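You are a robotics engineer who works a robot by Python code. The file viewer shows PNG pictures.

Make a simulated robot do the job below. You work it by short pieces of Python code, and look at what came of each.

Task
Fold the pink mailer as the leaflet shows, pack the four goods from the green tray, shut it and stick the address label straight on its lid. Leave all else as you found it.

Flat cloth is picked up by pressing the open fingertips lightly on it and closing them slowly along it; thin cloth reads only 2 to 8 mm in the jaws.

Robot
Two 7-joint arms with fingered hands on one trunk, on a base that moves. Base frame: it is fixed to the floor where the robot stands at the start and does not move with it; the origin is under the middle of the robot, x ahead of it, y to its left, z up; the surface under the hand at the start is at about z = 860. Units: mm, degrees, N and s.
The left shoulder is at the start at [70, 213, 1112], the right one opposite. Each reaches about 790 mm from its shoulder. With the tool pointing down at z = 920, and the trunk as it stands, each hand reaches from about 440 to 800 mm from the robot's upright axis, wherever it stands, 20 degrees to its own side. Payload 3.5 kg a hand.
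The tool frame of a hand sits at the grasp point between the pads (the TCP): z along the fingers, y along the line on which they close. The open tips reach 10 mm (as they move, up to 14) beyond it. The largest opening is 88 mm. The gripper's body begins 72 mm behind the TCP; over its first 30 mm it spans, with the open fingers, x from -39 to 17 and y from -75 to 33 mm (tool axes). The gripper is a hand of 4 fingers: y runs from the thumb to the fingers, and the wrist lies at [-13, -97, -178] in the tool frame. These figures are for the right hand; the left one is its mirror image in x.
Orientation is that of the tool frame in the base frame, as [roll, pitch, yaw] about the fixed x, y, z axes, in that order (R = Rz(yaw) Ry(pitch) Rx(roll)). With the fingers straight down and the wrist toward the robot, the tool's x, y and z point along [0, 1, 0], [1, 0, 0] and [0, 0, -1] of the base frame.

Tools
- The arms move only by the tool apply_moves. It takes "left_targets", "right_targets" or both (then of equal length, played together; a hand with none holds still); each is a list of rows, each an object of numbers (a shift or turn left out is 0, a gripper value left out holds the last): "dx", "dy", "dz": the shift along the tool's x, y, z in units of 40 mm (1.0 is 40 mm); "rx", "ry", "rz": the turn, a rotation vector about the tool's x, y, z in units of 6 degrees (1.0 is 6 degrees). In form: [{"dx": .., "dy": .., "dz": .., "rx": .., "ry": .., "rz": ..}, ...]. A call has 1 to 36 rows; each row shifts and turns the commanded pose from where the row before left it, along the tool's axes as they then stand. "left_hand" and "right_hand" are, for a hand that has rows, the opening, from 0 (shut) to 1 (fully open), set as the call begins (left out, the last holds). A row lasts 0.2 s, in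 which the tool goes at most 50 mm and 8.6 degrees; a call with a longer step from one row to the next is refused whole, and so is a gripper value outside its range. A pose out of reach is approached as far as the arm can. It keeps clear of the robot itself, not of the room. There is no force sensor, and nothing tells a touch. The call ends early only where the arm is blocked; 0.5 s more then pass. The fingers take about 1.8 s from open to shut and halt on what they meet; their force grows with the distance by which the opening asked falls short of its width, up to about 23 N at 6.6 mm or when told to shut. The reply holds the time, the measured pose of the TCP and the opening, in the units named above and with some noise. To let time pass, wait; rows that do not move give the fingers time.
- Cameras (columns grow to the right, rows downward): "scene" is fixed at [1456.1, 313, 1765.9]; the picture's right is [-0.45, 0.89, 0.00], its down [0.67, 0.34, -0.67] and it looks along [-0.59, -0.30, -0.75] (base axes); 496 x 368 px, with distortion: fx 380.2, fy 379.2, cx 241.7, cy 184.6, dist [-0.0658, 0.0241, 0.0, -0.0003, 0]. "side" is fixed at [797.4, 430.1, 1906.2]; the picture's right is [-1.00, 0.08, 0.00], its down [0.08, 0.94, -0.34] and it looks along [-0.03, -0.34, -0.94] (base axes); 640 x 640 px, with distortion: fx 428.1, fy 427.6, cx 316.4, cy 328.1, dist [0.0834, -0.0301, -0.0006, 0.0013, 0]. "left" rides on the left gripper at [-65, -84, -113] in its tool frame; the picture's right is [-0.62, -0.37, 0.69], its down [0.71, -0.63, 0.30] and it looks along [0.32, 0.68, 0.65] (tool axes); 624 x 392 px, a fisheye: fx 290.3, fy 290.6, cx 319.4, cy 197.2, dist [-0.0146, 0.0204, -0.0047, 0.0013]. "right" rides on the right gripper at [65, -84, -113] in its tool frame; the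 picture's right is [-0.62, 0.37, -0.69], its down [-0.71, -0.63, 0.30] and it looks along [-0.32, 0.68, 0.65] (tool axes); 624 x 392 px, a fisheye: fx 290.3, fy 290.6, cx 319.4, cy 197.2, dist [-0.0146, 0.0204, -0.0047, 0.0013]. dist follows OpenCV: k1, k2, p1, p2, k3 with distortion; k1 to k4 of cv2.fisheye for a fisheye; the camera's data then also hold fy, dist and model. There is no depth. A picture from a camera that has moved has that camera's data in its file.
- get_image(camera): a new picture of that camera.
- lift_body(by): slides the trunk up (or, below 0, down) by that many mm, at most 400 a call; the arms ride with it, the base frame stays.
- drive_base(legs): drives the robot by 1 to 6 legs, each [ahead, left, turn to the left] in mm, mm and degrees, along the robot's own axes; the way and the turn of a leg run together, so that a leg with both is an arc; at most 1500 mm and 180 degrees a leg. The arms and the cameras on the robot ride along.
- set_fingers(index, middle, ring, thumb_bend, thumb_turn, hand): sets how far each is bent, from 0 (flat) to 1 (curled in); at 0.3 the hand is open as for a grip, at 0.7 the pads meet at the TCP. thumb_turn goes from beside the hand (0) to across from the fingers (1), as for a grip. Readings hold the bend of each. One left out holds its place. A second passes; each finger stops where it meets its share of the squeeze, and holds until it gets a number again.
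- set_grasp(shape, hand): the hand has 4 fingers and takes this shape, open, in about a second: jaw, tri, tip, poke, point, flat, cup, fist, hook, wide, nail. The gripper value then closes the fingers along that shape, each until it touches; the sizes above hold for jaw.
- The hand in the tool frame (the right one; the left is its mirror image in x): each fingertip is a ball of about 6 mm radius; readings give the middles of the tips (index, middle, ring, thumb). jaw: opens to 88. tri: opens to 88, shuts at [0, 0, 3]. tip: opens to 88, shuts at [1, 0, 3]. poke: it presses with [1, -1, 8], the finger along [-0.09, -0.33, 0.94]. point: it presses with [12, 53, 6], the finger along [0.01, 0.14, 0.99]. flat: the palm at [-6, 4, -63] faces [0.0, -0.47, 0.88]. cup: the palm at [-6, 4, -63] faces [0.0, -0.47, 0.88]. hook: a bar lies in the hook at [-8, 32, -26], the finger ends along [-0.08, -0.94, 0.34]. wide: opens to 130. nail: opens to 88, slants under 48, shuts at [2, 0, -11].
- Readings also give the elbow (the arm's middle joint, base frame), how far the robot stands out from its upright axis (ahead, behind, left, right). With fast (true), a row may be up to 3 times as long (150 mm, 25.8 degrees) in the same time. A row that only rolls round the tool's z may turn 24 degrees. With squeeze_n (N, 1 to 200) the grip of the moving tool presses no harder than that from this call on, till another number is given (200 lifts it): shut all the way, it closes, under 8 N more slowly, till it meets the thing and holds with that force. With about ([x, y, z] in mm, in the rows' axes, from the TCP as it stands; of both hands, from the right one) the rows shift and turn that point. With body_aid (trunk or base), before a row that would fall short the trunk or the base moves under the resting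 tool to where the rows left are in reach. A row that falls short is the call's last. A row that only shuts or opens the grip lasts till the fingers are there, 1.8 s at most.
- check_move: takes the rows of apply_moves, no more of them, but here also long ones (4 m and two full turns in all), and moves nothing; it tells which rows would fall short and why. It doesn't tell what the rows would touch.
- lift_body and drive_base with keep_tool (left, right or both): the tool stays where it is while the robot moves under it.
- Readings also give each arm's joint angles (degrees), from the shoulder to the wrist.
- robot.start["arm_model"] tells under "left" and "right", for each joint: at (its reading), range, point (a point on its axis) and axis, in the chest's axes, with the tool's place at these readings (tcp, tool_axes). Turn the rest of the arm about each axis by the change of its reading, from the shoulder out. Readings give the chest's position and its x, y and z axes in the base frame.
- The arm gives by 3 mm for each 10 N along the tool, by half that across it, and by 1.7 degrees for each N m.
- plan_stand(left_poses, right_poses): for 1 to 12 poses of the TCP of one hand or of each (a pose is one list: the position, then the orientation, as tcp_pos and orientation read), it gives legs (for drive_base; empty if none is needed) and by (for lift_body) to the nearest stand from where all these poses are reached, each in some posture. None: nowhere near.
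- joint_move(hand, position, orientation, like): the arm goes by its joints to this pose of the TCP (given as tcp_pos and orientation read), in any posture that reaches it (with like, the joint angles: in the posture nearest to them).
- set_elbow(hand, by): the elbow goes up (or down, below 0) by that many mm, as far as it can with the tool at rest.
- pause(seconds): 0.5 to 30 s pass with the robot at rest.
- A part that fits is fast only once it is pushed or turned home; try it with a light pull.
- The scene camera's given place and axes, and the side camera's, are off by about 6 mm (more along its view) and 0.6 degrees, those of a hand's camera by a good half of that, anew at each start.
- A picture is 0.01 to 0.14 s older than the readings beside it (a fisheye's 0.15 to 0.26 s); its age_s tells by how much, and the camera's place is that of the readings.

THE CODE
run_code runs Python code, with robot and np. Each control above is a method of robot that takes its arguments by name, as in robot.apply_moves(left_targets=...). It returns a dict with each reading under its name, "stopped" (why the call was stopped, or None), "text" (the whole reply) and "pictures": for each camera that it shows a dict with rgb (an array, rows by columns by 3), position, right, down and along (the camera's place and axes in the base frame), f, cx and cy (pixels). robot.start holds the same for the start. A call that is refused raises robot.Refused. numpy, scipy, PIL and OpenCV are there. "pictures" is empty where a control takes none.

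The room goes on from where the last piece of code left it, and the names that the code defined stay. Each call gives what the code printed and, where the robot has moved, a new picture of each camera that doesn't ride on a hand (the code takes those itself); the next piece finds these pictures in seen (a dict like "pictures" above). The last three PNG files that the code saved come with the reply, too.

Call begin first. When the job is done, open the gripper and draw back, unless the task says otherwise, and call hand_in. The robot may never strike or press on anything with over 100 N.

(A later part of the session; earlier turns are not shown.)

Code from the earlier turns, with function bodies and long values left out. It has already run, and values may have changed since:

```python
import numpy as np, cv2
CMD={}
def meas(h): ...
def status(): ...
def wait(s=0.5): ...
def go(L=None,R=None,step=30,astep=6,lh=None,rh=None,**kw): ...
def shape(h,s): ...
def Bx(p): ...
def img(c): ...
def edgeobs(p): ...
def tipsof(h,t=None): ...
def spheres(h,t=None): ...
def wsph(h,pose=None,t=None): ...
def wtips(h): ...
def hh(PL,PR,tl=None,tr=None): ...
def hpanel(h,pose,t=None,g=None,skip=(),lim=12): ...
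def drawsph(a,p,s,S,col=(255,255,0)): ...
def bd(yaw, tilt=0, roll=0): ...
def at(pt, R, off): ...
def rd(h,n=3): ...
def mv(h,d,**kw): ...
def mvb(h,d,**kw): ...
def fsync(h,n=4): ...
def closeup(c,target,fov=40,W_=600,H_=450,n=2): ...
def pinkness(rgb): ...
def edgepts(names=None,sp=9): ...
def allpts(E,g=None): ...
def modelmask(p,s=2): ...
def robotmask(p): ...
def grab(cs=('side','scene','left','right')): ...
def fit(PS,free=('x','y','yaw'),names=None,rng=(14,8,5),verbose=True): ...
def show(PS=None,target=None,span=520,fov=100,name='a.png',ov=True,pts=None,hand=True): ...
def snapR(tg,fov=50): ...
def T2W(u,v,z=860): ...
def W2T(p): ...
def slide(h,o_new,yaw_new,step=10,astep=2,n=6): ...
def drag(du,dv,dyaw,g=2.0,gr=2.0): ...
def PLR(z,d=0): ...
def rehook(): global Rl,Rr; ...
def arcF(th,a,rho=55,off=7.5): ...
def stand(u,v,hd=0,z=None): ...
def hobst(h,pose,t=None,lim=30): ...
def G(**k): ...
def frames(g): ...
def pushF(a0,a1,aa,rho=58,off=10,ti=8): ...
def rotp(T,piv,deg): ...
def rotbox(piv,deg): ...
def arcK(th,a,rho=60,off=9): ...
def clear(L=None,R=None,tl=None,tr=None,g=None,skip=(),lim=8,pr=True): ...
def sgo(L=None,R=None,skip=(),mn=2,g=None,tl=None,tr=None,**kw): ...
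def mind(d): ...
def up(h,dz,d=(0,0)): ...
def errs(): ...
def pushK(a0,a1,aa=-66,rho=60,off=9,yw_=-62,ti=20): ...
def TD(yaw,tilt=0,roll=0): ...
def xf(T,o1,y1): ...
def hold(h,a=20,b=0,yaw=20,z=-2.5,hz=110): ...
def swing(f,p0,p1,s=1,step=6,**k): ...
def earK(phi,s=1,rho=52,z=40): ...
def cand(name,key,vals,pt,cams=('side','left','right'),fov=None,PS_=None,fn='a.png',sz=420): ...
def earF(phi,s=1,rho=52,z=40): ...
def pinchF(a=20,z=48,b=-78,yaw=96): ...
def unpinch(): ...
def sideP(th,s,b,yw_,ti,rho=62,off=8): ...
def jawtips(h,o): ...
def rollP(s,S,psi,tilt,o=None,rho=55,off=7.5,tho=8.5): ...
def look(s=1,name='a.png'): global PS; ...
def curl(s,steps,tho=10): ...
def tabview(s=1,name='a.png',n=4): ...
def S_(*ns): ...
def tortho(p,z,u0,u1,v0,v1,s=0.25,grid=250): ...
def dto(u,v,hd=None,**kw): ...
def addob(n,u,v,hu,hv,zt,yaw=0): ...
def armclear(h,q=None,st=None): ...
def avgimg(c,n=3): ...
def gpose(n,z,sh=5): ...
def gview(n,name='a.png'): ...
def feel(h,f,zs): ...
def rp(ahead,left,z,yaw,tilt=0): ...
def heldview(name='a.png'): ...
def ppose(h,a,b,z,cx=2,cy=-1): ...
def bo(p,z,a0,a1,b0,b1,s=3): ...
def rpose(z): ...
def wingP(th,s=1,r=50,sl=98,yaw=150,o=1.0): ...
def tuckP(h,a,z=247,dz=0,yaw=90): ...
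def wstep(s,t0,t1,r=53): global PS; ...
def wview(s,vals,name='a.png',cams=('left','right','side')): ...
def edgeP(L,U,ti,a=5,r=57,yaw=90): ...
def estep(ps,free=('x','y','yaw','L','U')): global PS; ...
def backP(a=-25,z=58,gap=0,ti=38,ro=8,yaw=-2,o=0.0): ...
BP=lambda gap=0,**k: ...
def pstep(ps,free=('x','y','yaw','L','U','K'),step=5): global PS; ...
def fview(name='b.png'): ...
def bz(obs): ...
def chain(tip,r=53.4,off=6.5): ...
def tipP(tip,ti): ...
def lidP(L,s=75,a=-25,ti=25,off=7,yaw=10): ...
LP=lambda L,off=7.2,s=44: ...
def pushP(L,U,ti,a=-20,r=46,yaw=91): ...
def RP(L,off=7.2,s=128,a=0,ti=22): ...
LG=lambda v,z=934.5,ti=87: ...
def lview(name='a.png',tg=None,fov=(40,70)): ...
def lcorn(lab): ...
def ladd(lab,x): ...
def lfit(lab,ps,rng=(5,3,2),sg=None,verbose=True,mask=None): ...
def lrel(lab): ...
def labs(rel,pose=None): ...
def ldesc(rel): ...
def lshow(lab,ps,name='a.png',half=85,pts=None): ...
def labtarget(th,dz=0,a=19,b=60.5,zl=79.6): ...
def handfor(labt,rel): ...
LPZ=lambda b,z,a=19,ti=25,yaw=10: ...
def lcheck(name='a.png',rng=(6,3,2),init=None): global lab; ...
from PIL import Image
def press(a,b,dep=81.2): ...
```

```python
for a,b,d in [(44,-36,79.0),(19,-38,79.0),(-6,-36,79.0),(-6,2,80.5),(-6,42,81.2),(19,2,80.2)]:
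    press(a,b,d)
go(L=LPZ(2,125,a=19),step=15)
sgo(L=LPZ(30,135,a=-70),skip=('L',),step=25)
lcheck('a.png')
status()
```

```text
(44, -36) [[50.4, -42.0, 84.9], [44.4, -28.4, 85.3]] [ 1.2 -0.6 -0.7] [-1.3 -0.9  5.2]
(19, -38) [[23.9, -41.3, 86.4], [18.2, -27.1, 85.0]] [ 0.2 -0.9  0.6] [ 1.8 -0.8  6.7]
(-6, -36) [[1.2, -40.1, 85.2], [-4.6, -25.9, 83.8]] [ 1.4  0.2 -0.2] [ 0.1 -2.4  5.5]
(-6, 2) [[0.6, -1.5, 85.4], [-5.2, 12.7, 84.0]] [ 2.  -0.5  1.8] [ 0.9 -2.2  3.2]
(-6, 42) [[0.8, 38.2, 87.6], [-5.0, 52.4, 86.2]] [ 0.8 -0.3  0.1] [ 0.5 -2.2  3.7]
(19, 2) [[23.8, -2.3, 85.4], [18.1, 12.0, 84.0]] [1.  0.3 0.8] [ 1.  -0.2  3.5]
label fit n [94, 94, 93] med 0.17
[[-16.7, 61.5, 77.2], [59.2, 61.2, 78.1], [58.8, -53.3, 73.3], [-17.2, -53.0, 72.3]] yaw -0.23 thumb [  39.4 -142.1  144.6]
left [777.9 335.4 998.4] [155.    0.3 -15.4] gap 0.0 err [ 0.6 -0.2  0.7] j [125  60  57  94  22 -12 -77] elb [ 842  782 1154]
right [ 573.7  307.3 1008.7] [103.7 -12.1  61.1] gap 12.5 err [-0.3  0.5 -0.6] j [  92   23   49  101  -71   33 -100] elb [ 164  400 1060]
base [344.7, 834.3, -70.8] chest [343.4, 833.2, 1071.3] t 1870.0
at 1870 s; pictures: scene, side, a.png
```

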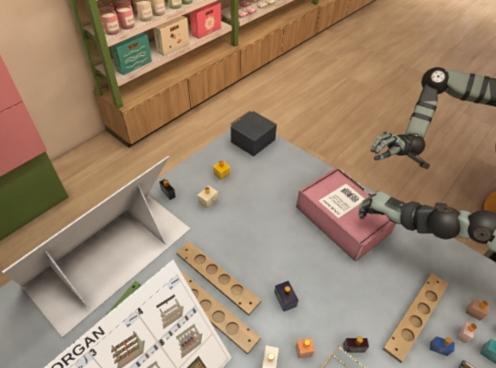

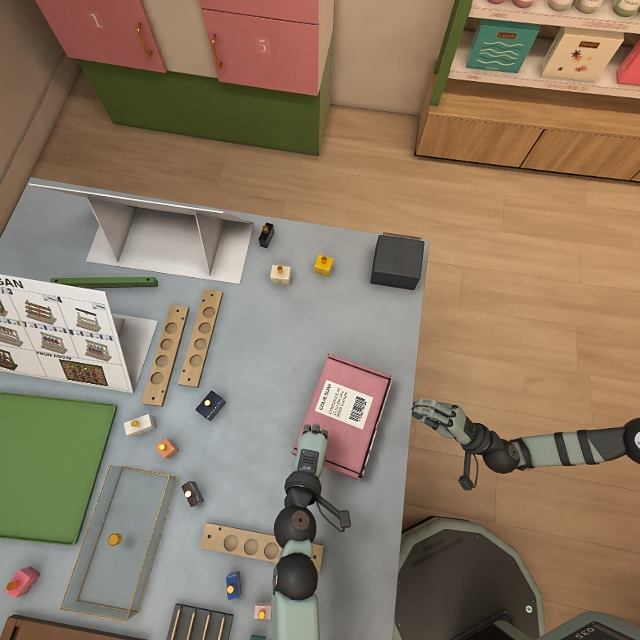

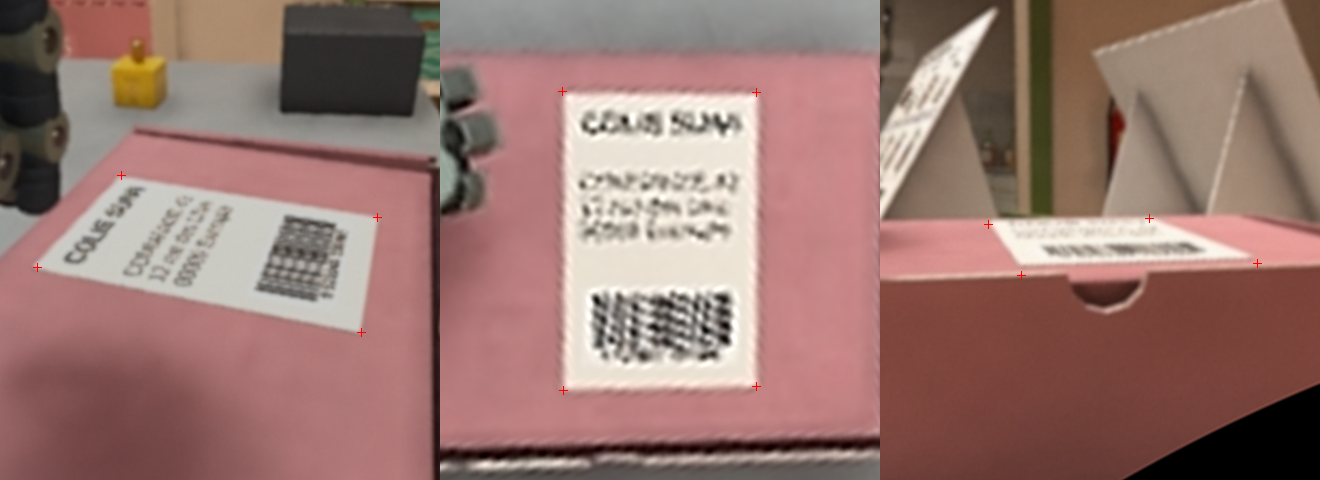

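```python
p0=avgimg('side',4)
sgo(L=LPZ(2,110,a=12),skip=('L',),step=25)
go(L=LPZ(2,88,a=12),step=8)
go(L=LPZ(2,82,a=12),step=3); wait(2)
print(Bx(wtips('left'))[:2].round(1).tolist(),(meas('left')[0]-CMD['left'][0]).round(1))
go(L=LPZ(2,82,a=4),step=2); wait(2)
print(Bx(wtips('left'))[:2].round(1).tolist(),(meas('left')[0]-CMD['left'][0]).round(1))
go(L=LPZ(2,110,a=4),step=8)
sgo(L=LPZ(30,135,a=-70),skip=('L',),step=25)
lcheck('a.png')
p1=avgimg('side',4)
A=p0['rgb'][340:490,280:410].astype(np.uint8); B=p1['rgb'][340:490,280:410].astype(np.uint8)
D=np.clip(np.abs(A.astype(int)-B.astype(int))*4,0,255).astype(np.uint8)
im=np.hstack([A,B,D]); Image.fromarray(im).resize((im.shape[1]*4,im.shape[0]*4),Image.BICUBIC).save('b.png')
```

```text
[[15.9, -2.9, 86.2], [10.2, 11.3, 84.8]] [0.8 0.8 2.6]
[[10.0, -3.9, 86.2], [4.2, 10.3, 84.8]] [-1.  -0.6  2.6]
label fit n [94, 94, 93] med 0.3
[[-17.1, 62.1, 78.0], [58.9, 62.1, 78.6], [58.9, -52.4, 73.4], [-17.1, -52.4, 72.7]] yaw -0.01 thumb [  39.5 -142.1  144.5]
at 1881 s; pictures: scene, side, a.png, b.png
```

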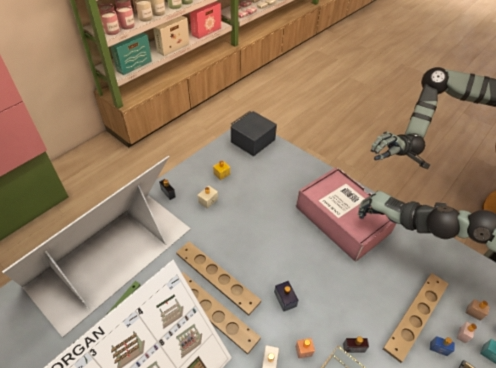

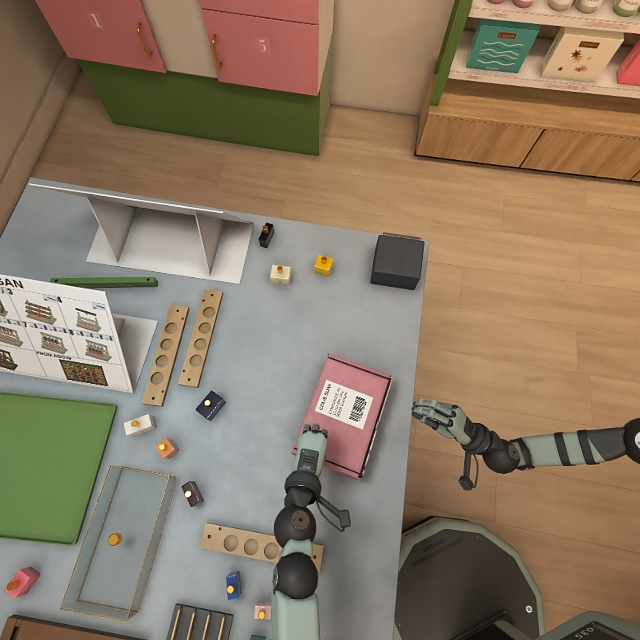

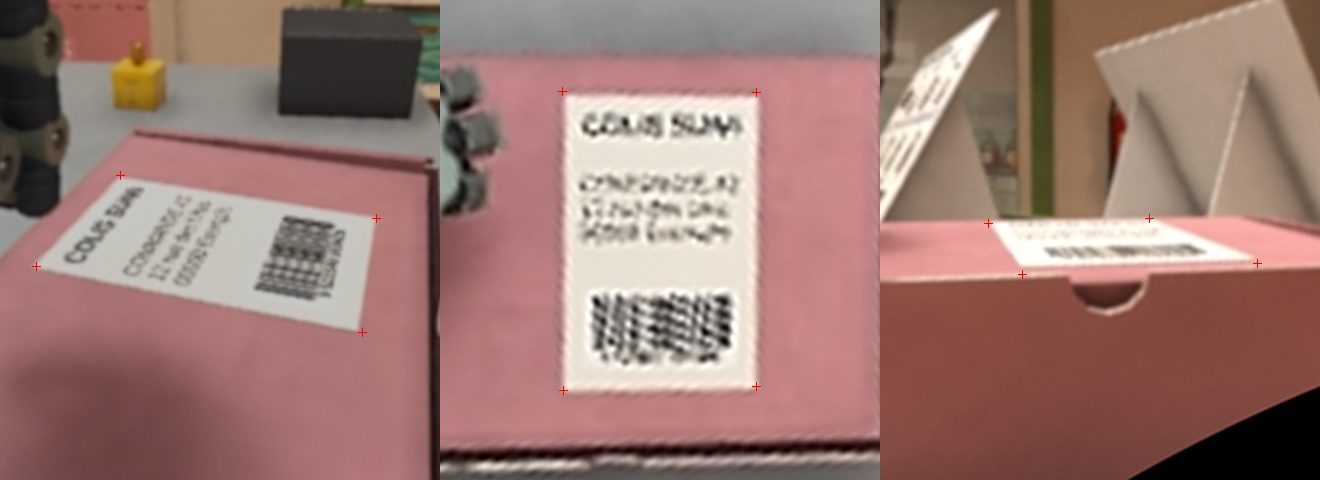

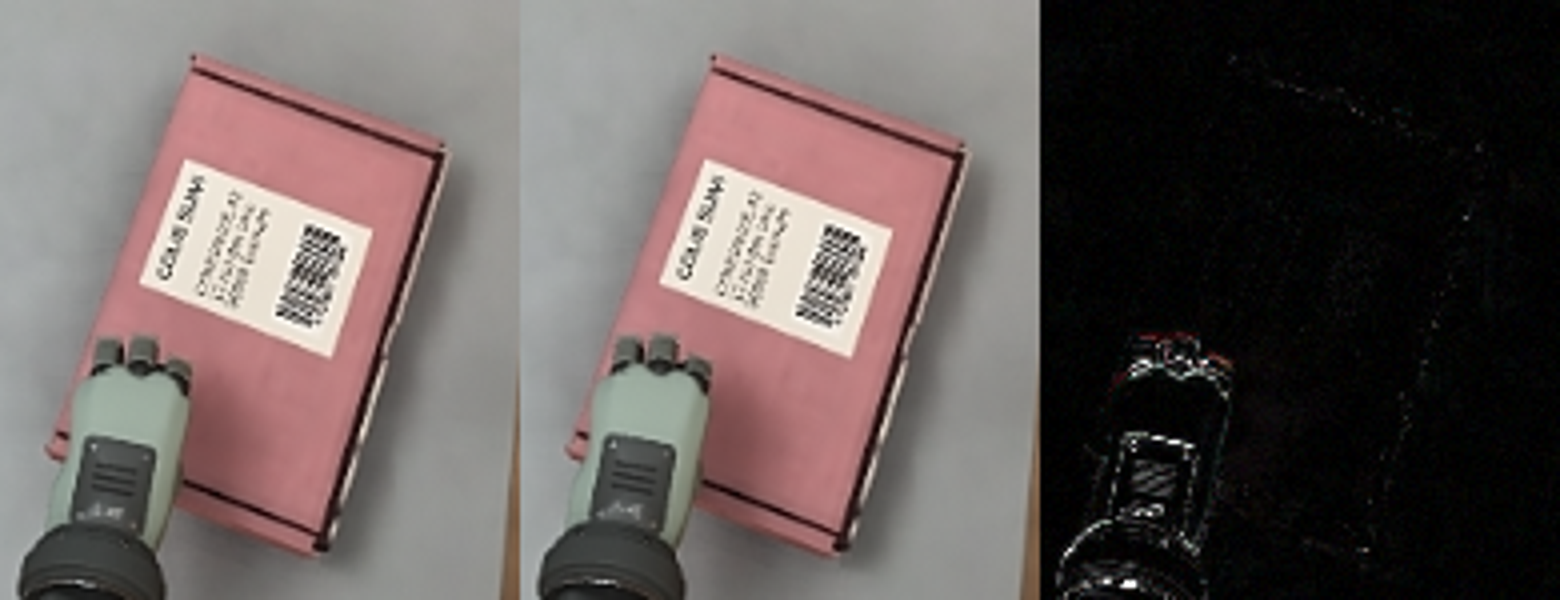

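```python
sgo(L=up('left',90,(-20,0)),R=up('right',60,(0,-20)),step=25)
status()
shape('right','jaw'); shape('left','jaw')
go(L=up('left',5),R=up('right',5),lh=1,rh=1); wait(8)
status()
print(robot.start['pictures'].keys())
for c in ('scene','side'):
    a=robot.start['pictures'][c]['rgb']; b=avgimg(c,3)['rgb'].astype(np.uint8)
    im=np.hstack([a,b]); s=1.6 if c=='scene' else 1.4
    Image.fromarray(im).resize((int(im.shape[1]*s),int(im.shape[0]*s)),Image.BICUBIC).save('cmp_'+c+'.png')
```

```text
Traceback (most recent call last):
  File "code205", line 1, in <module>
    sgo(L=up('left',90,(-20,0)),R=up('right',60,(0,-20)),step=25)
    ~~~^^^^^^^^^^^^^^^^^^^^^^^^^^^^^^^^^^^^^^^^^^^^^^^^^^^^^^^^^^
IndexError: only integers, slices (`:`), ellipsis (`...`), numpy.newaxis (`None`) and integer or boolean arrays are valid indices
at 1881 s; pictures: none, as the robot has not moved
```

```python
go(L=up('left',90,(-20,0)),R=up('right',60,(0,-20)),step=25)
status()
shape('right','jaw'); shape('left','jaw')
go(L=up('left',5),R=up('right',5),lh=1,rh=1); wait(8)
status()
print(robot.start['pictures'].keys())
for c in ('scene','side'):
    a=robot.start['pictures'][c]['rgb']; b=avgimg(c,3)['rgb'].astype(np.uint8)
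    im=np.hstack([a,b]); s=1.6 if c=='scene' else 1.4
    Image.fromarray(im).resize((int(im.shape[1]*s),int(im.shape[0]*s)),Image.BICUBIC).save('cmp_'+c+'.png')
```

```text
left [ 788.2  352.8 1090.1] [155.    0.3 -15.4] gap 0.0 err [ 2.4 -0.9  2.4] j [137  59  59  89  34 -21 -75] elb [ 835  797 1188]
right [ 554.7  315.8 1067.9] [103.7 -12.   61. ] gap 12.5 err [-1.2  0.5 -1.4] j [102  28  50 111 -66  37 -98] elb [ 135  405 1108]
base [344.7, 834.3, -70.8] chest [344.5, 831.9, 1071.0] t 1882.7
left [ 787.1  353.8 1094. ] [155.    0.3 -15.4] gap 83.0 err [1.3 0.1 1.3] j [137  58  59  89  34 -21 -75] elb [ 835  795 1187]
right [ 555.4  315.  1072.2] [103.7 -12.1  60.9] gap 87.4 err [-0.5 -0.3 -2.1] j [103  29  50 111 -65  37 -97] elb [ 137  409 1110]
base [344.7, 834.3, -70.8] chest [344.5, 831.9, 1071.0] t 1893.7
dict_keys(['scene', 'right', 'left', 'side'])
at 1894 s; pictures: scene, side, cmp_scene.png, cmp_side.png
```

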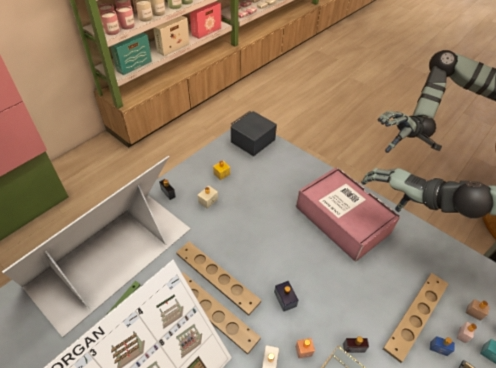

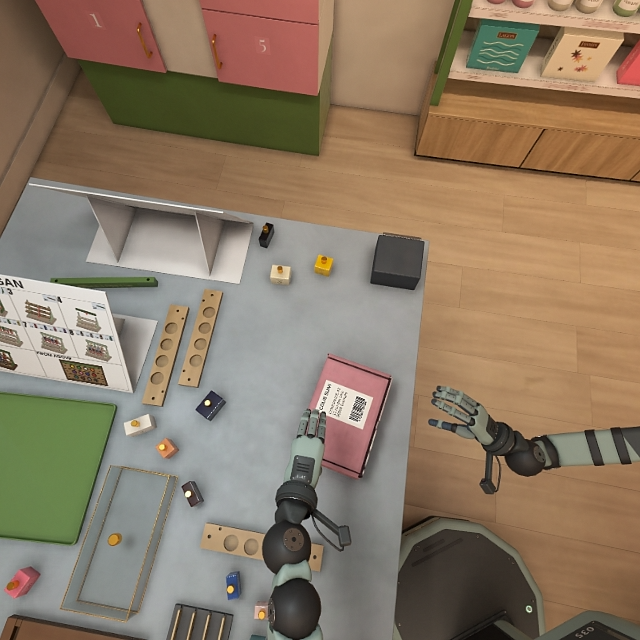

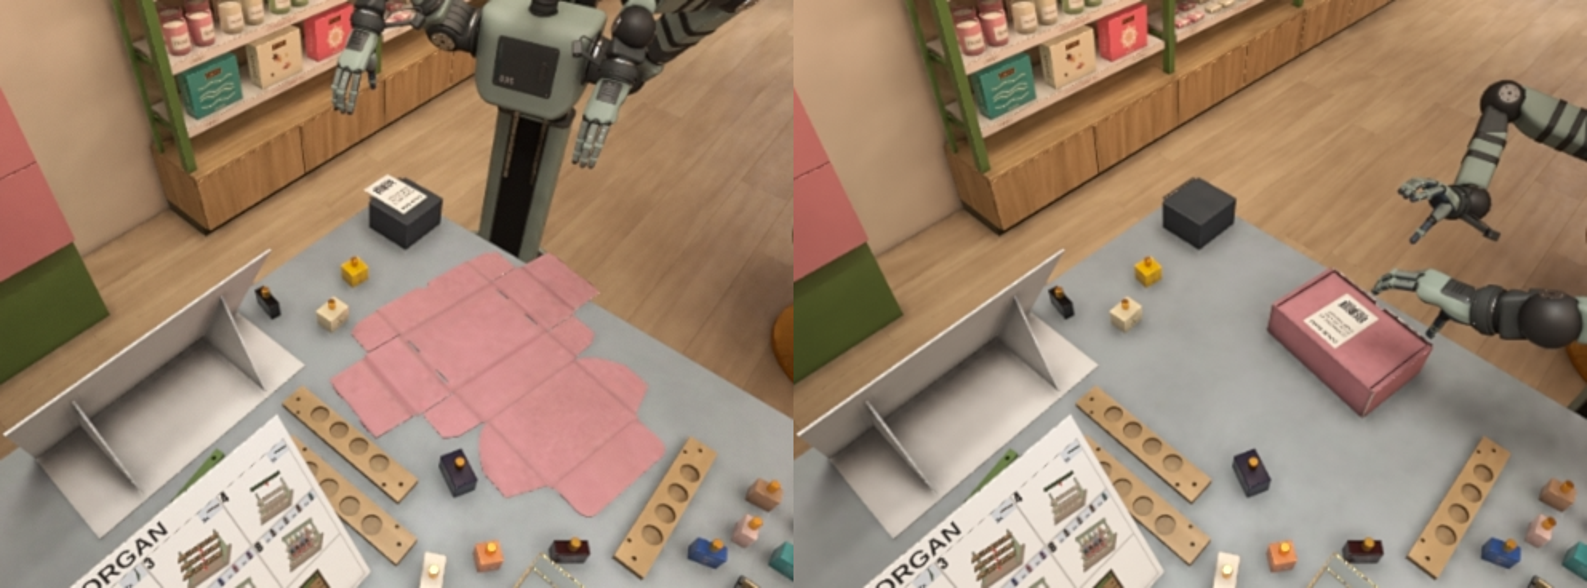

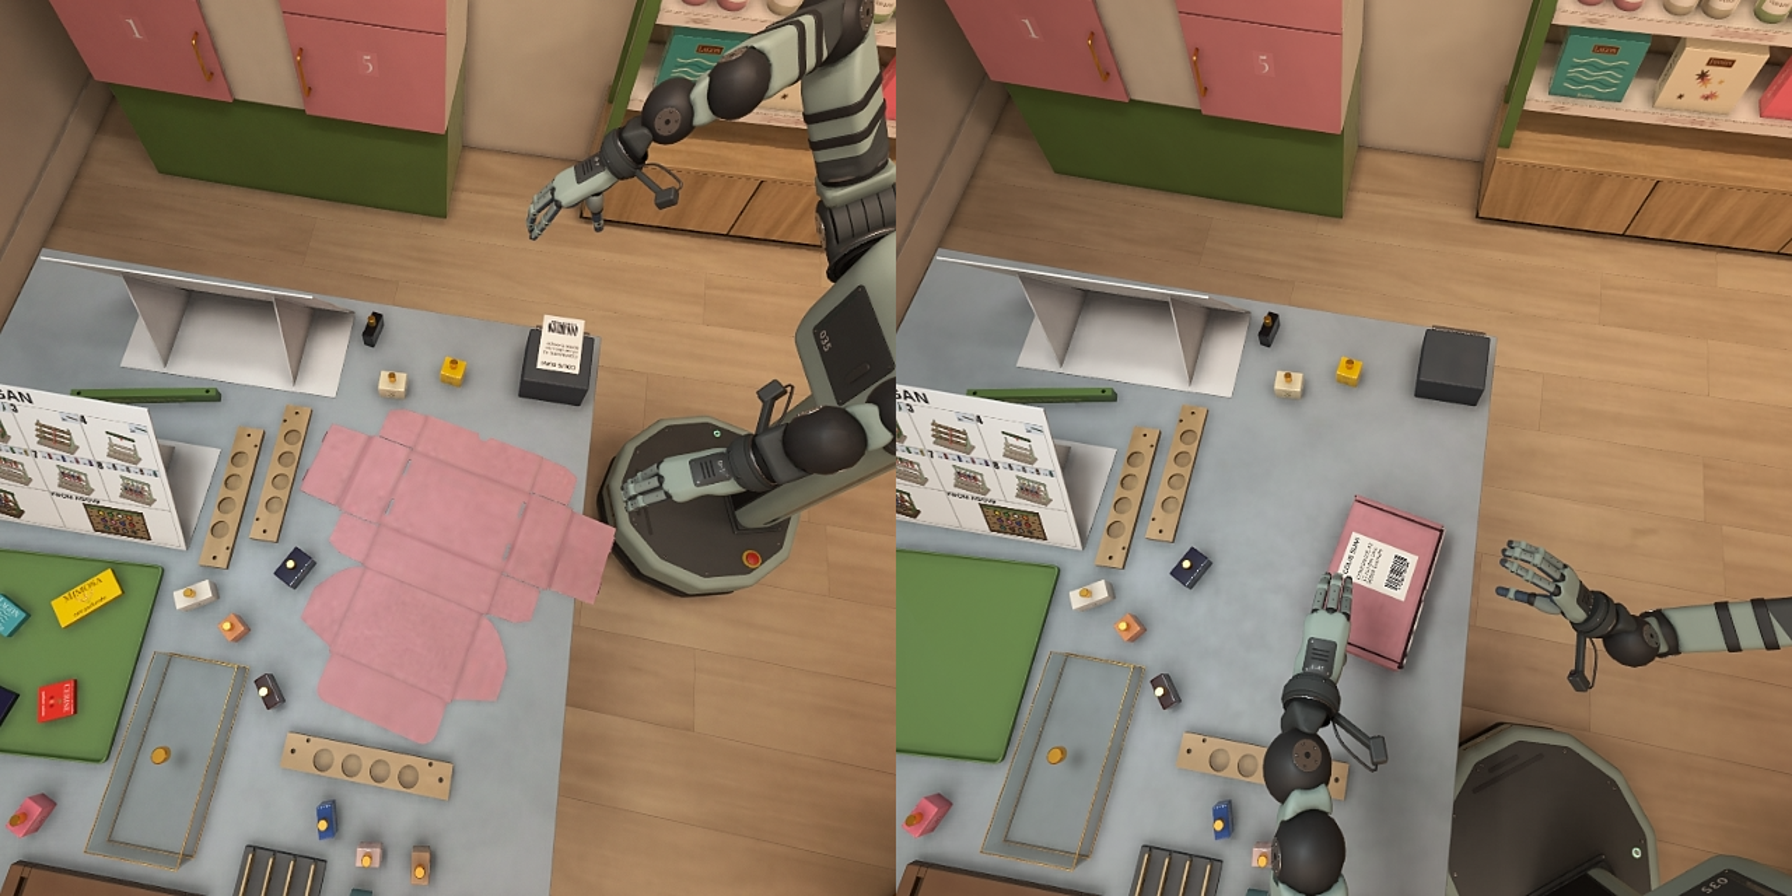

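```python
P=up('left',40,(-90,-70))
go(L=P,step=25)
r=robot.lift_body(by=120); print(r['stopped'])
robot.pause(seconds=5)
ps={c:avgimg(c,4) for c in ('scene','side')}
a=ps['side']['rgb'][335:495,270:420].astype(np.uint8); b=ps['scene']['rgb'][150:275,280:415].astype(np.uint8)
A=Image.fromarray(a).resize((750,800),Image.BICUBIC); B=Image.fromarray(b).resize((864,800),Image.BICUBIC)
Image.fromarray(np.hstack([np.array(A),np.array(B)])).save('a.png')
s0=robot.start['pictures']['side']['rgb'].astype(int); s1=ps['side']['rgb'].astype(int)
Image.fromarray(np.clip(np.abs(s0-s1)*3,0,255).astype(np.uint8)).resize((960,960)).save('b.png')
Image.fromarray(np.hstack([img('left')['rgb'],img('right')['rgb']])).save('c.png')
```

```text
None
at 1902 s; pictures: scene, side, a.png, b.png, c.png
```

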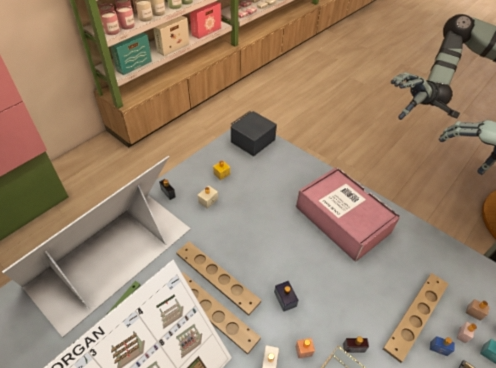

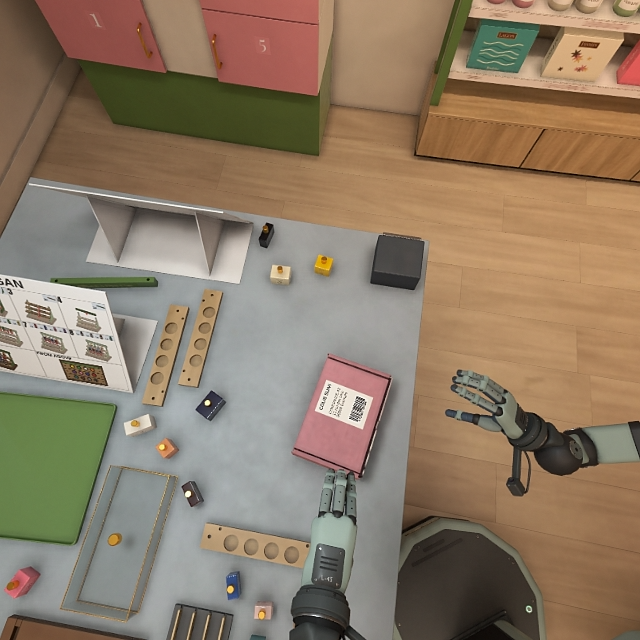

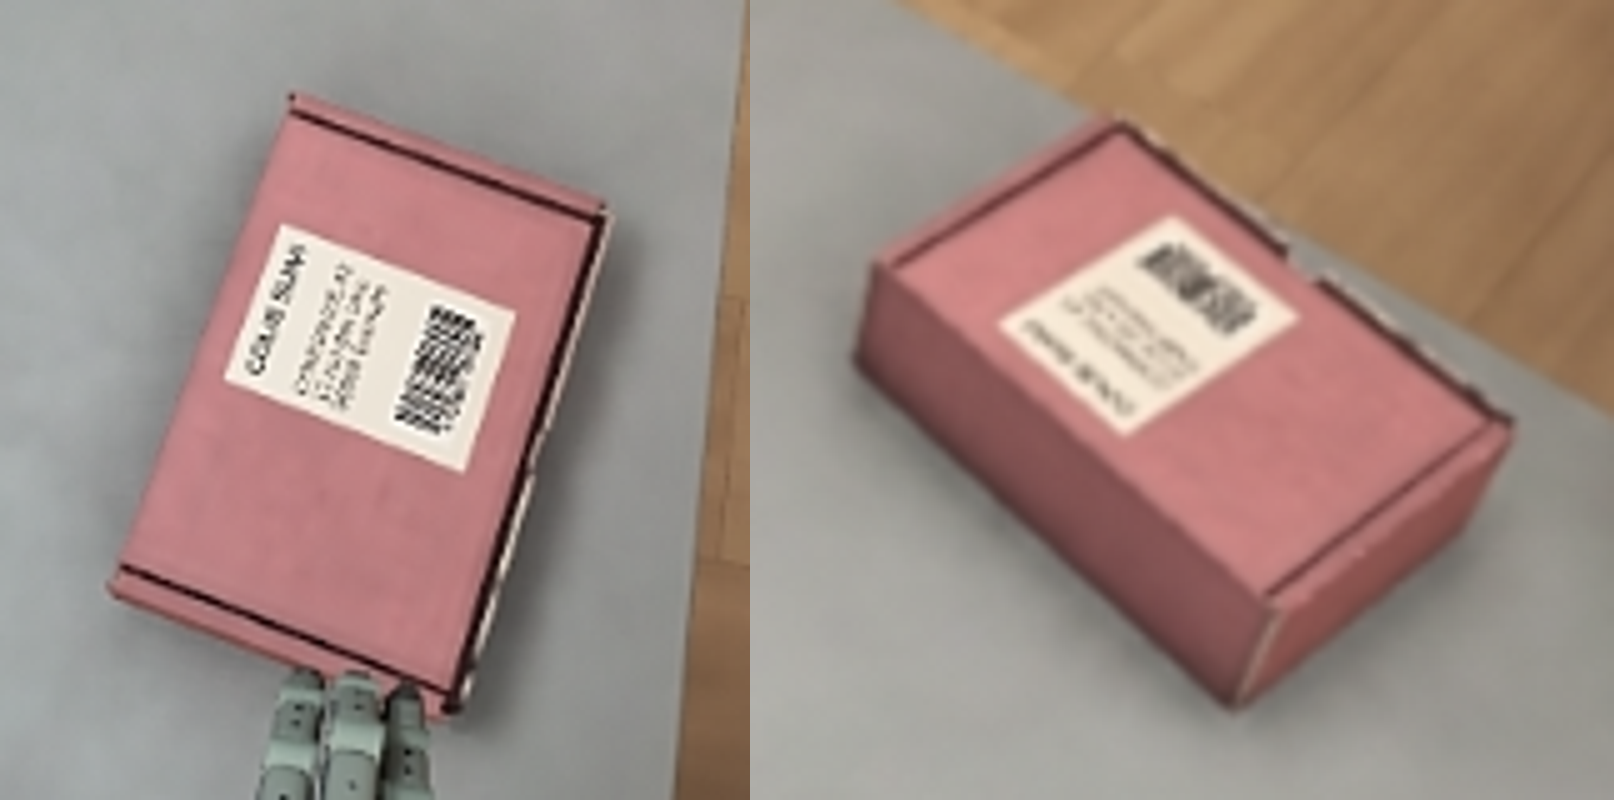

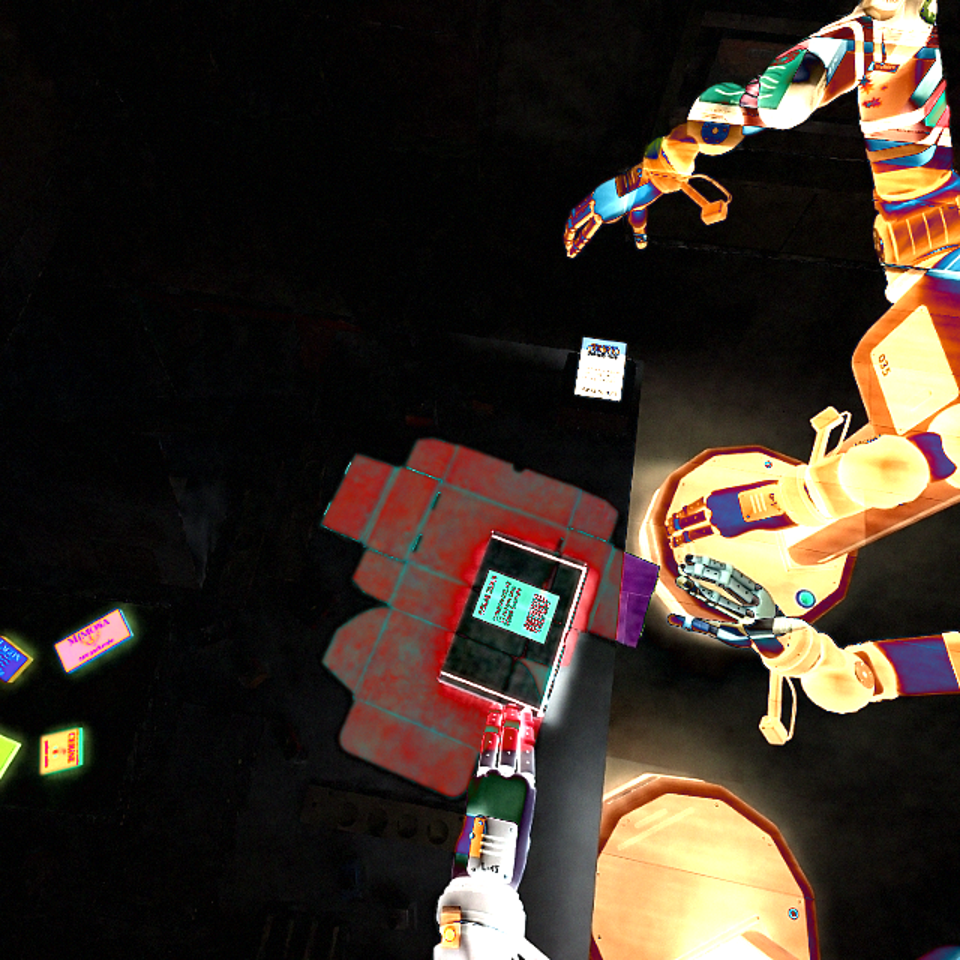

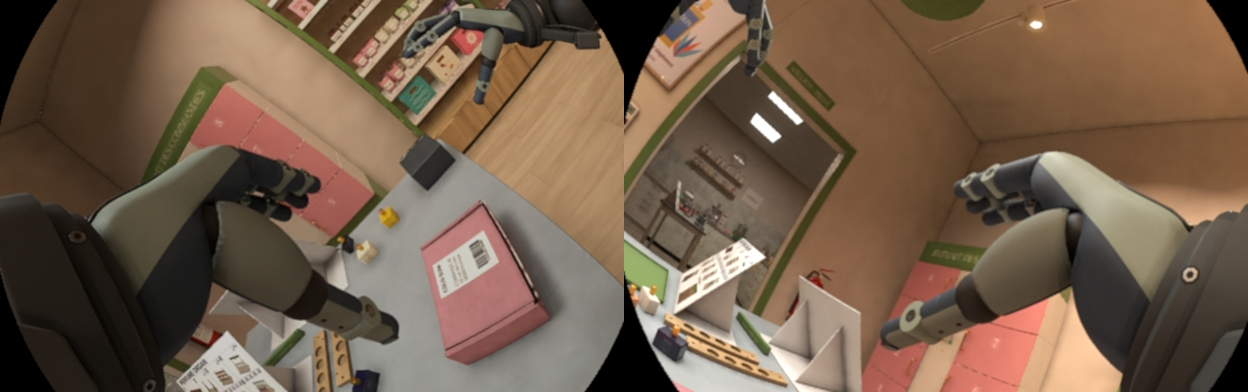

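Request:
hand_in()

```text
Handed in.
```

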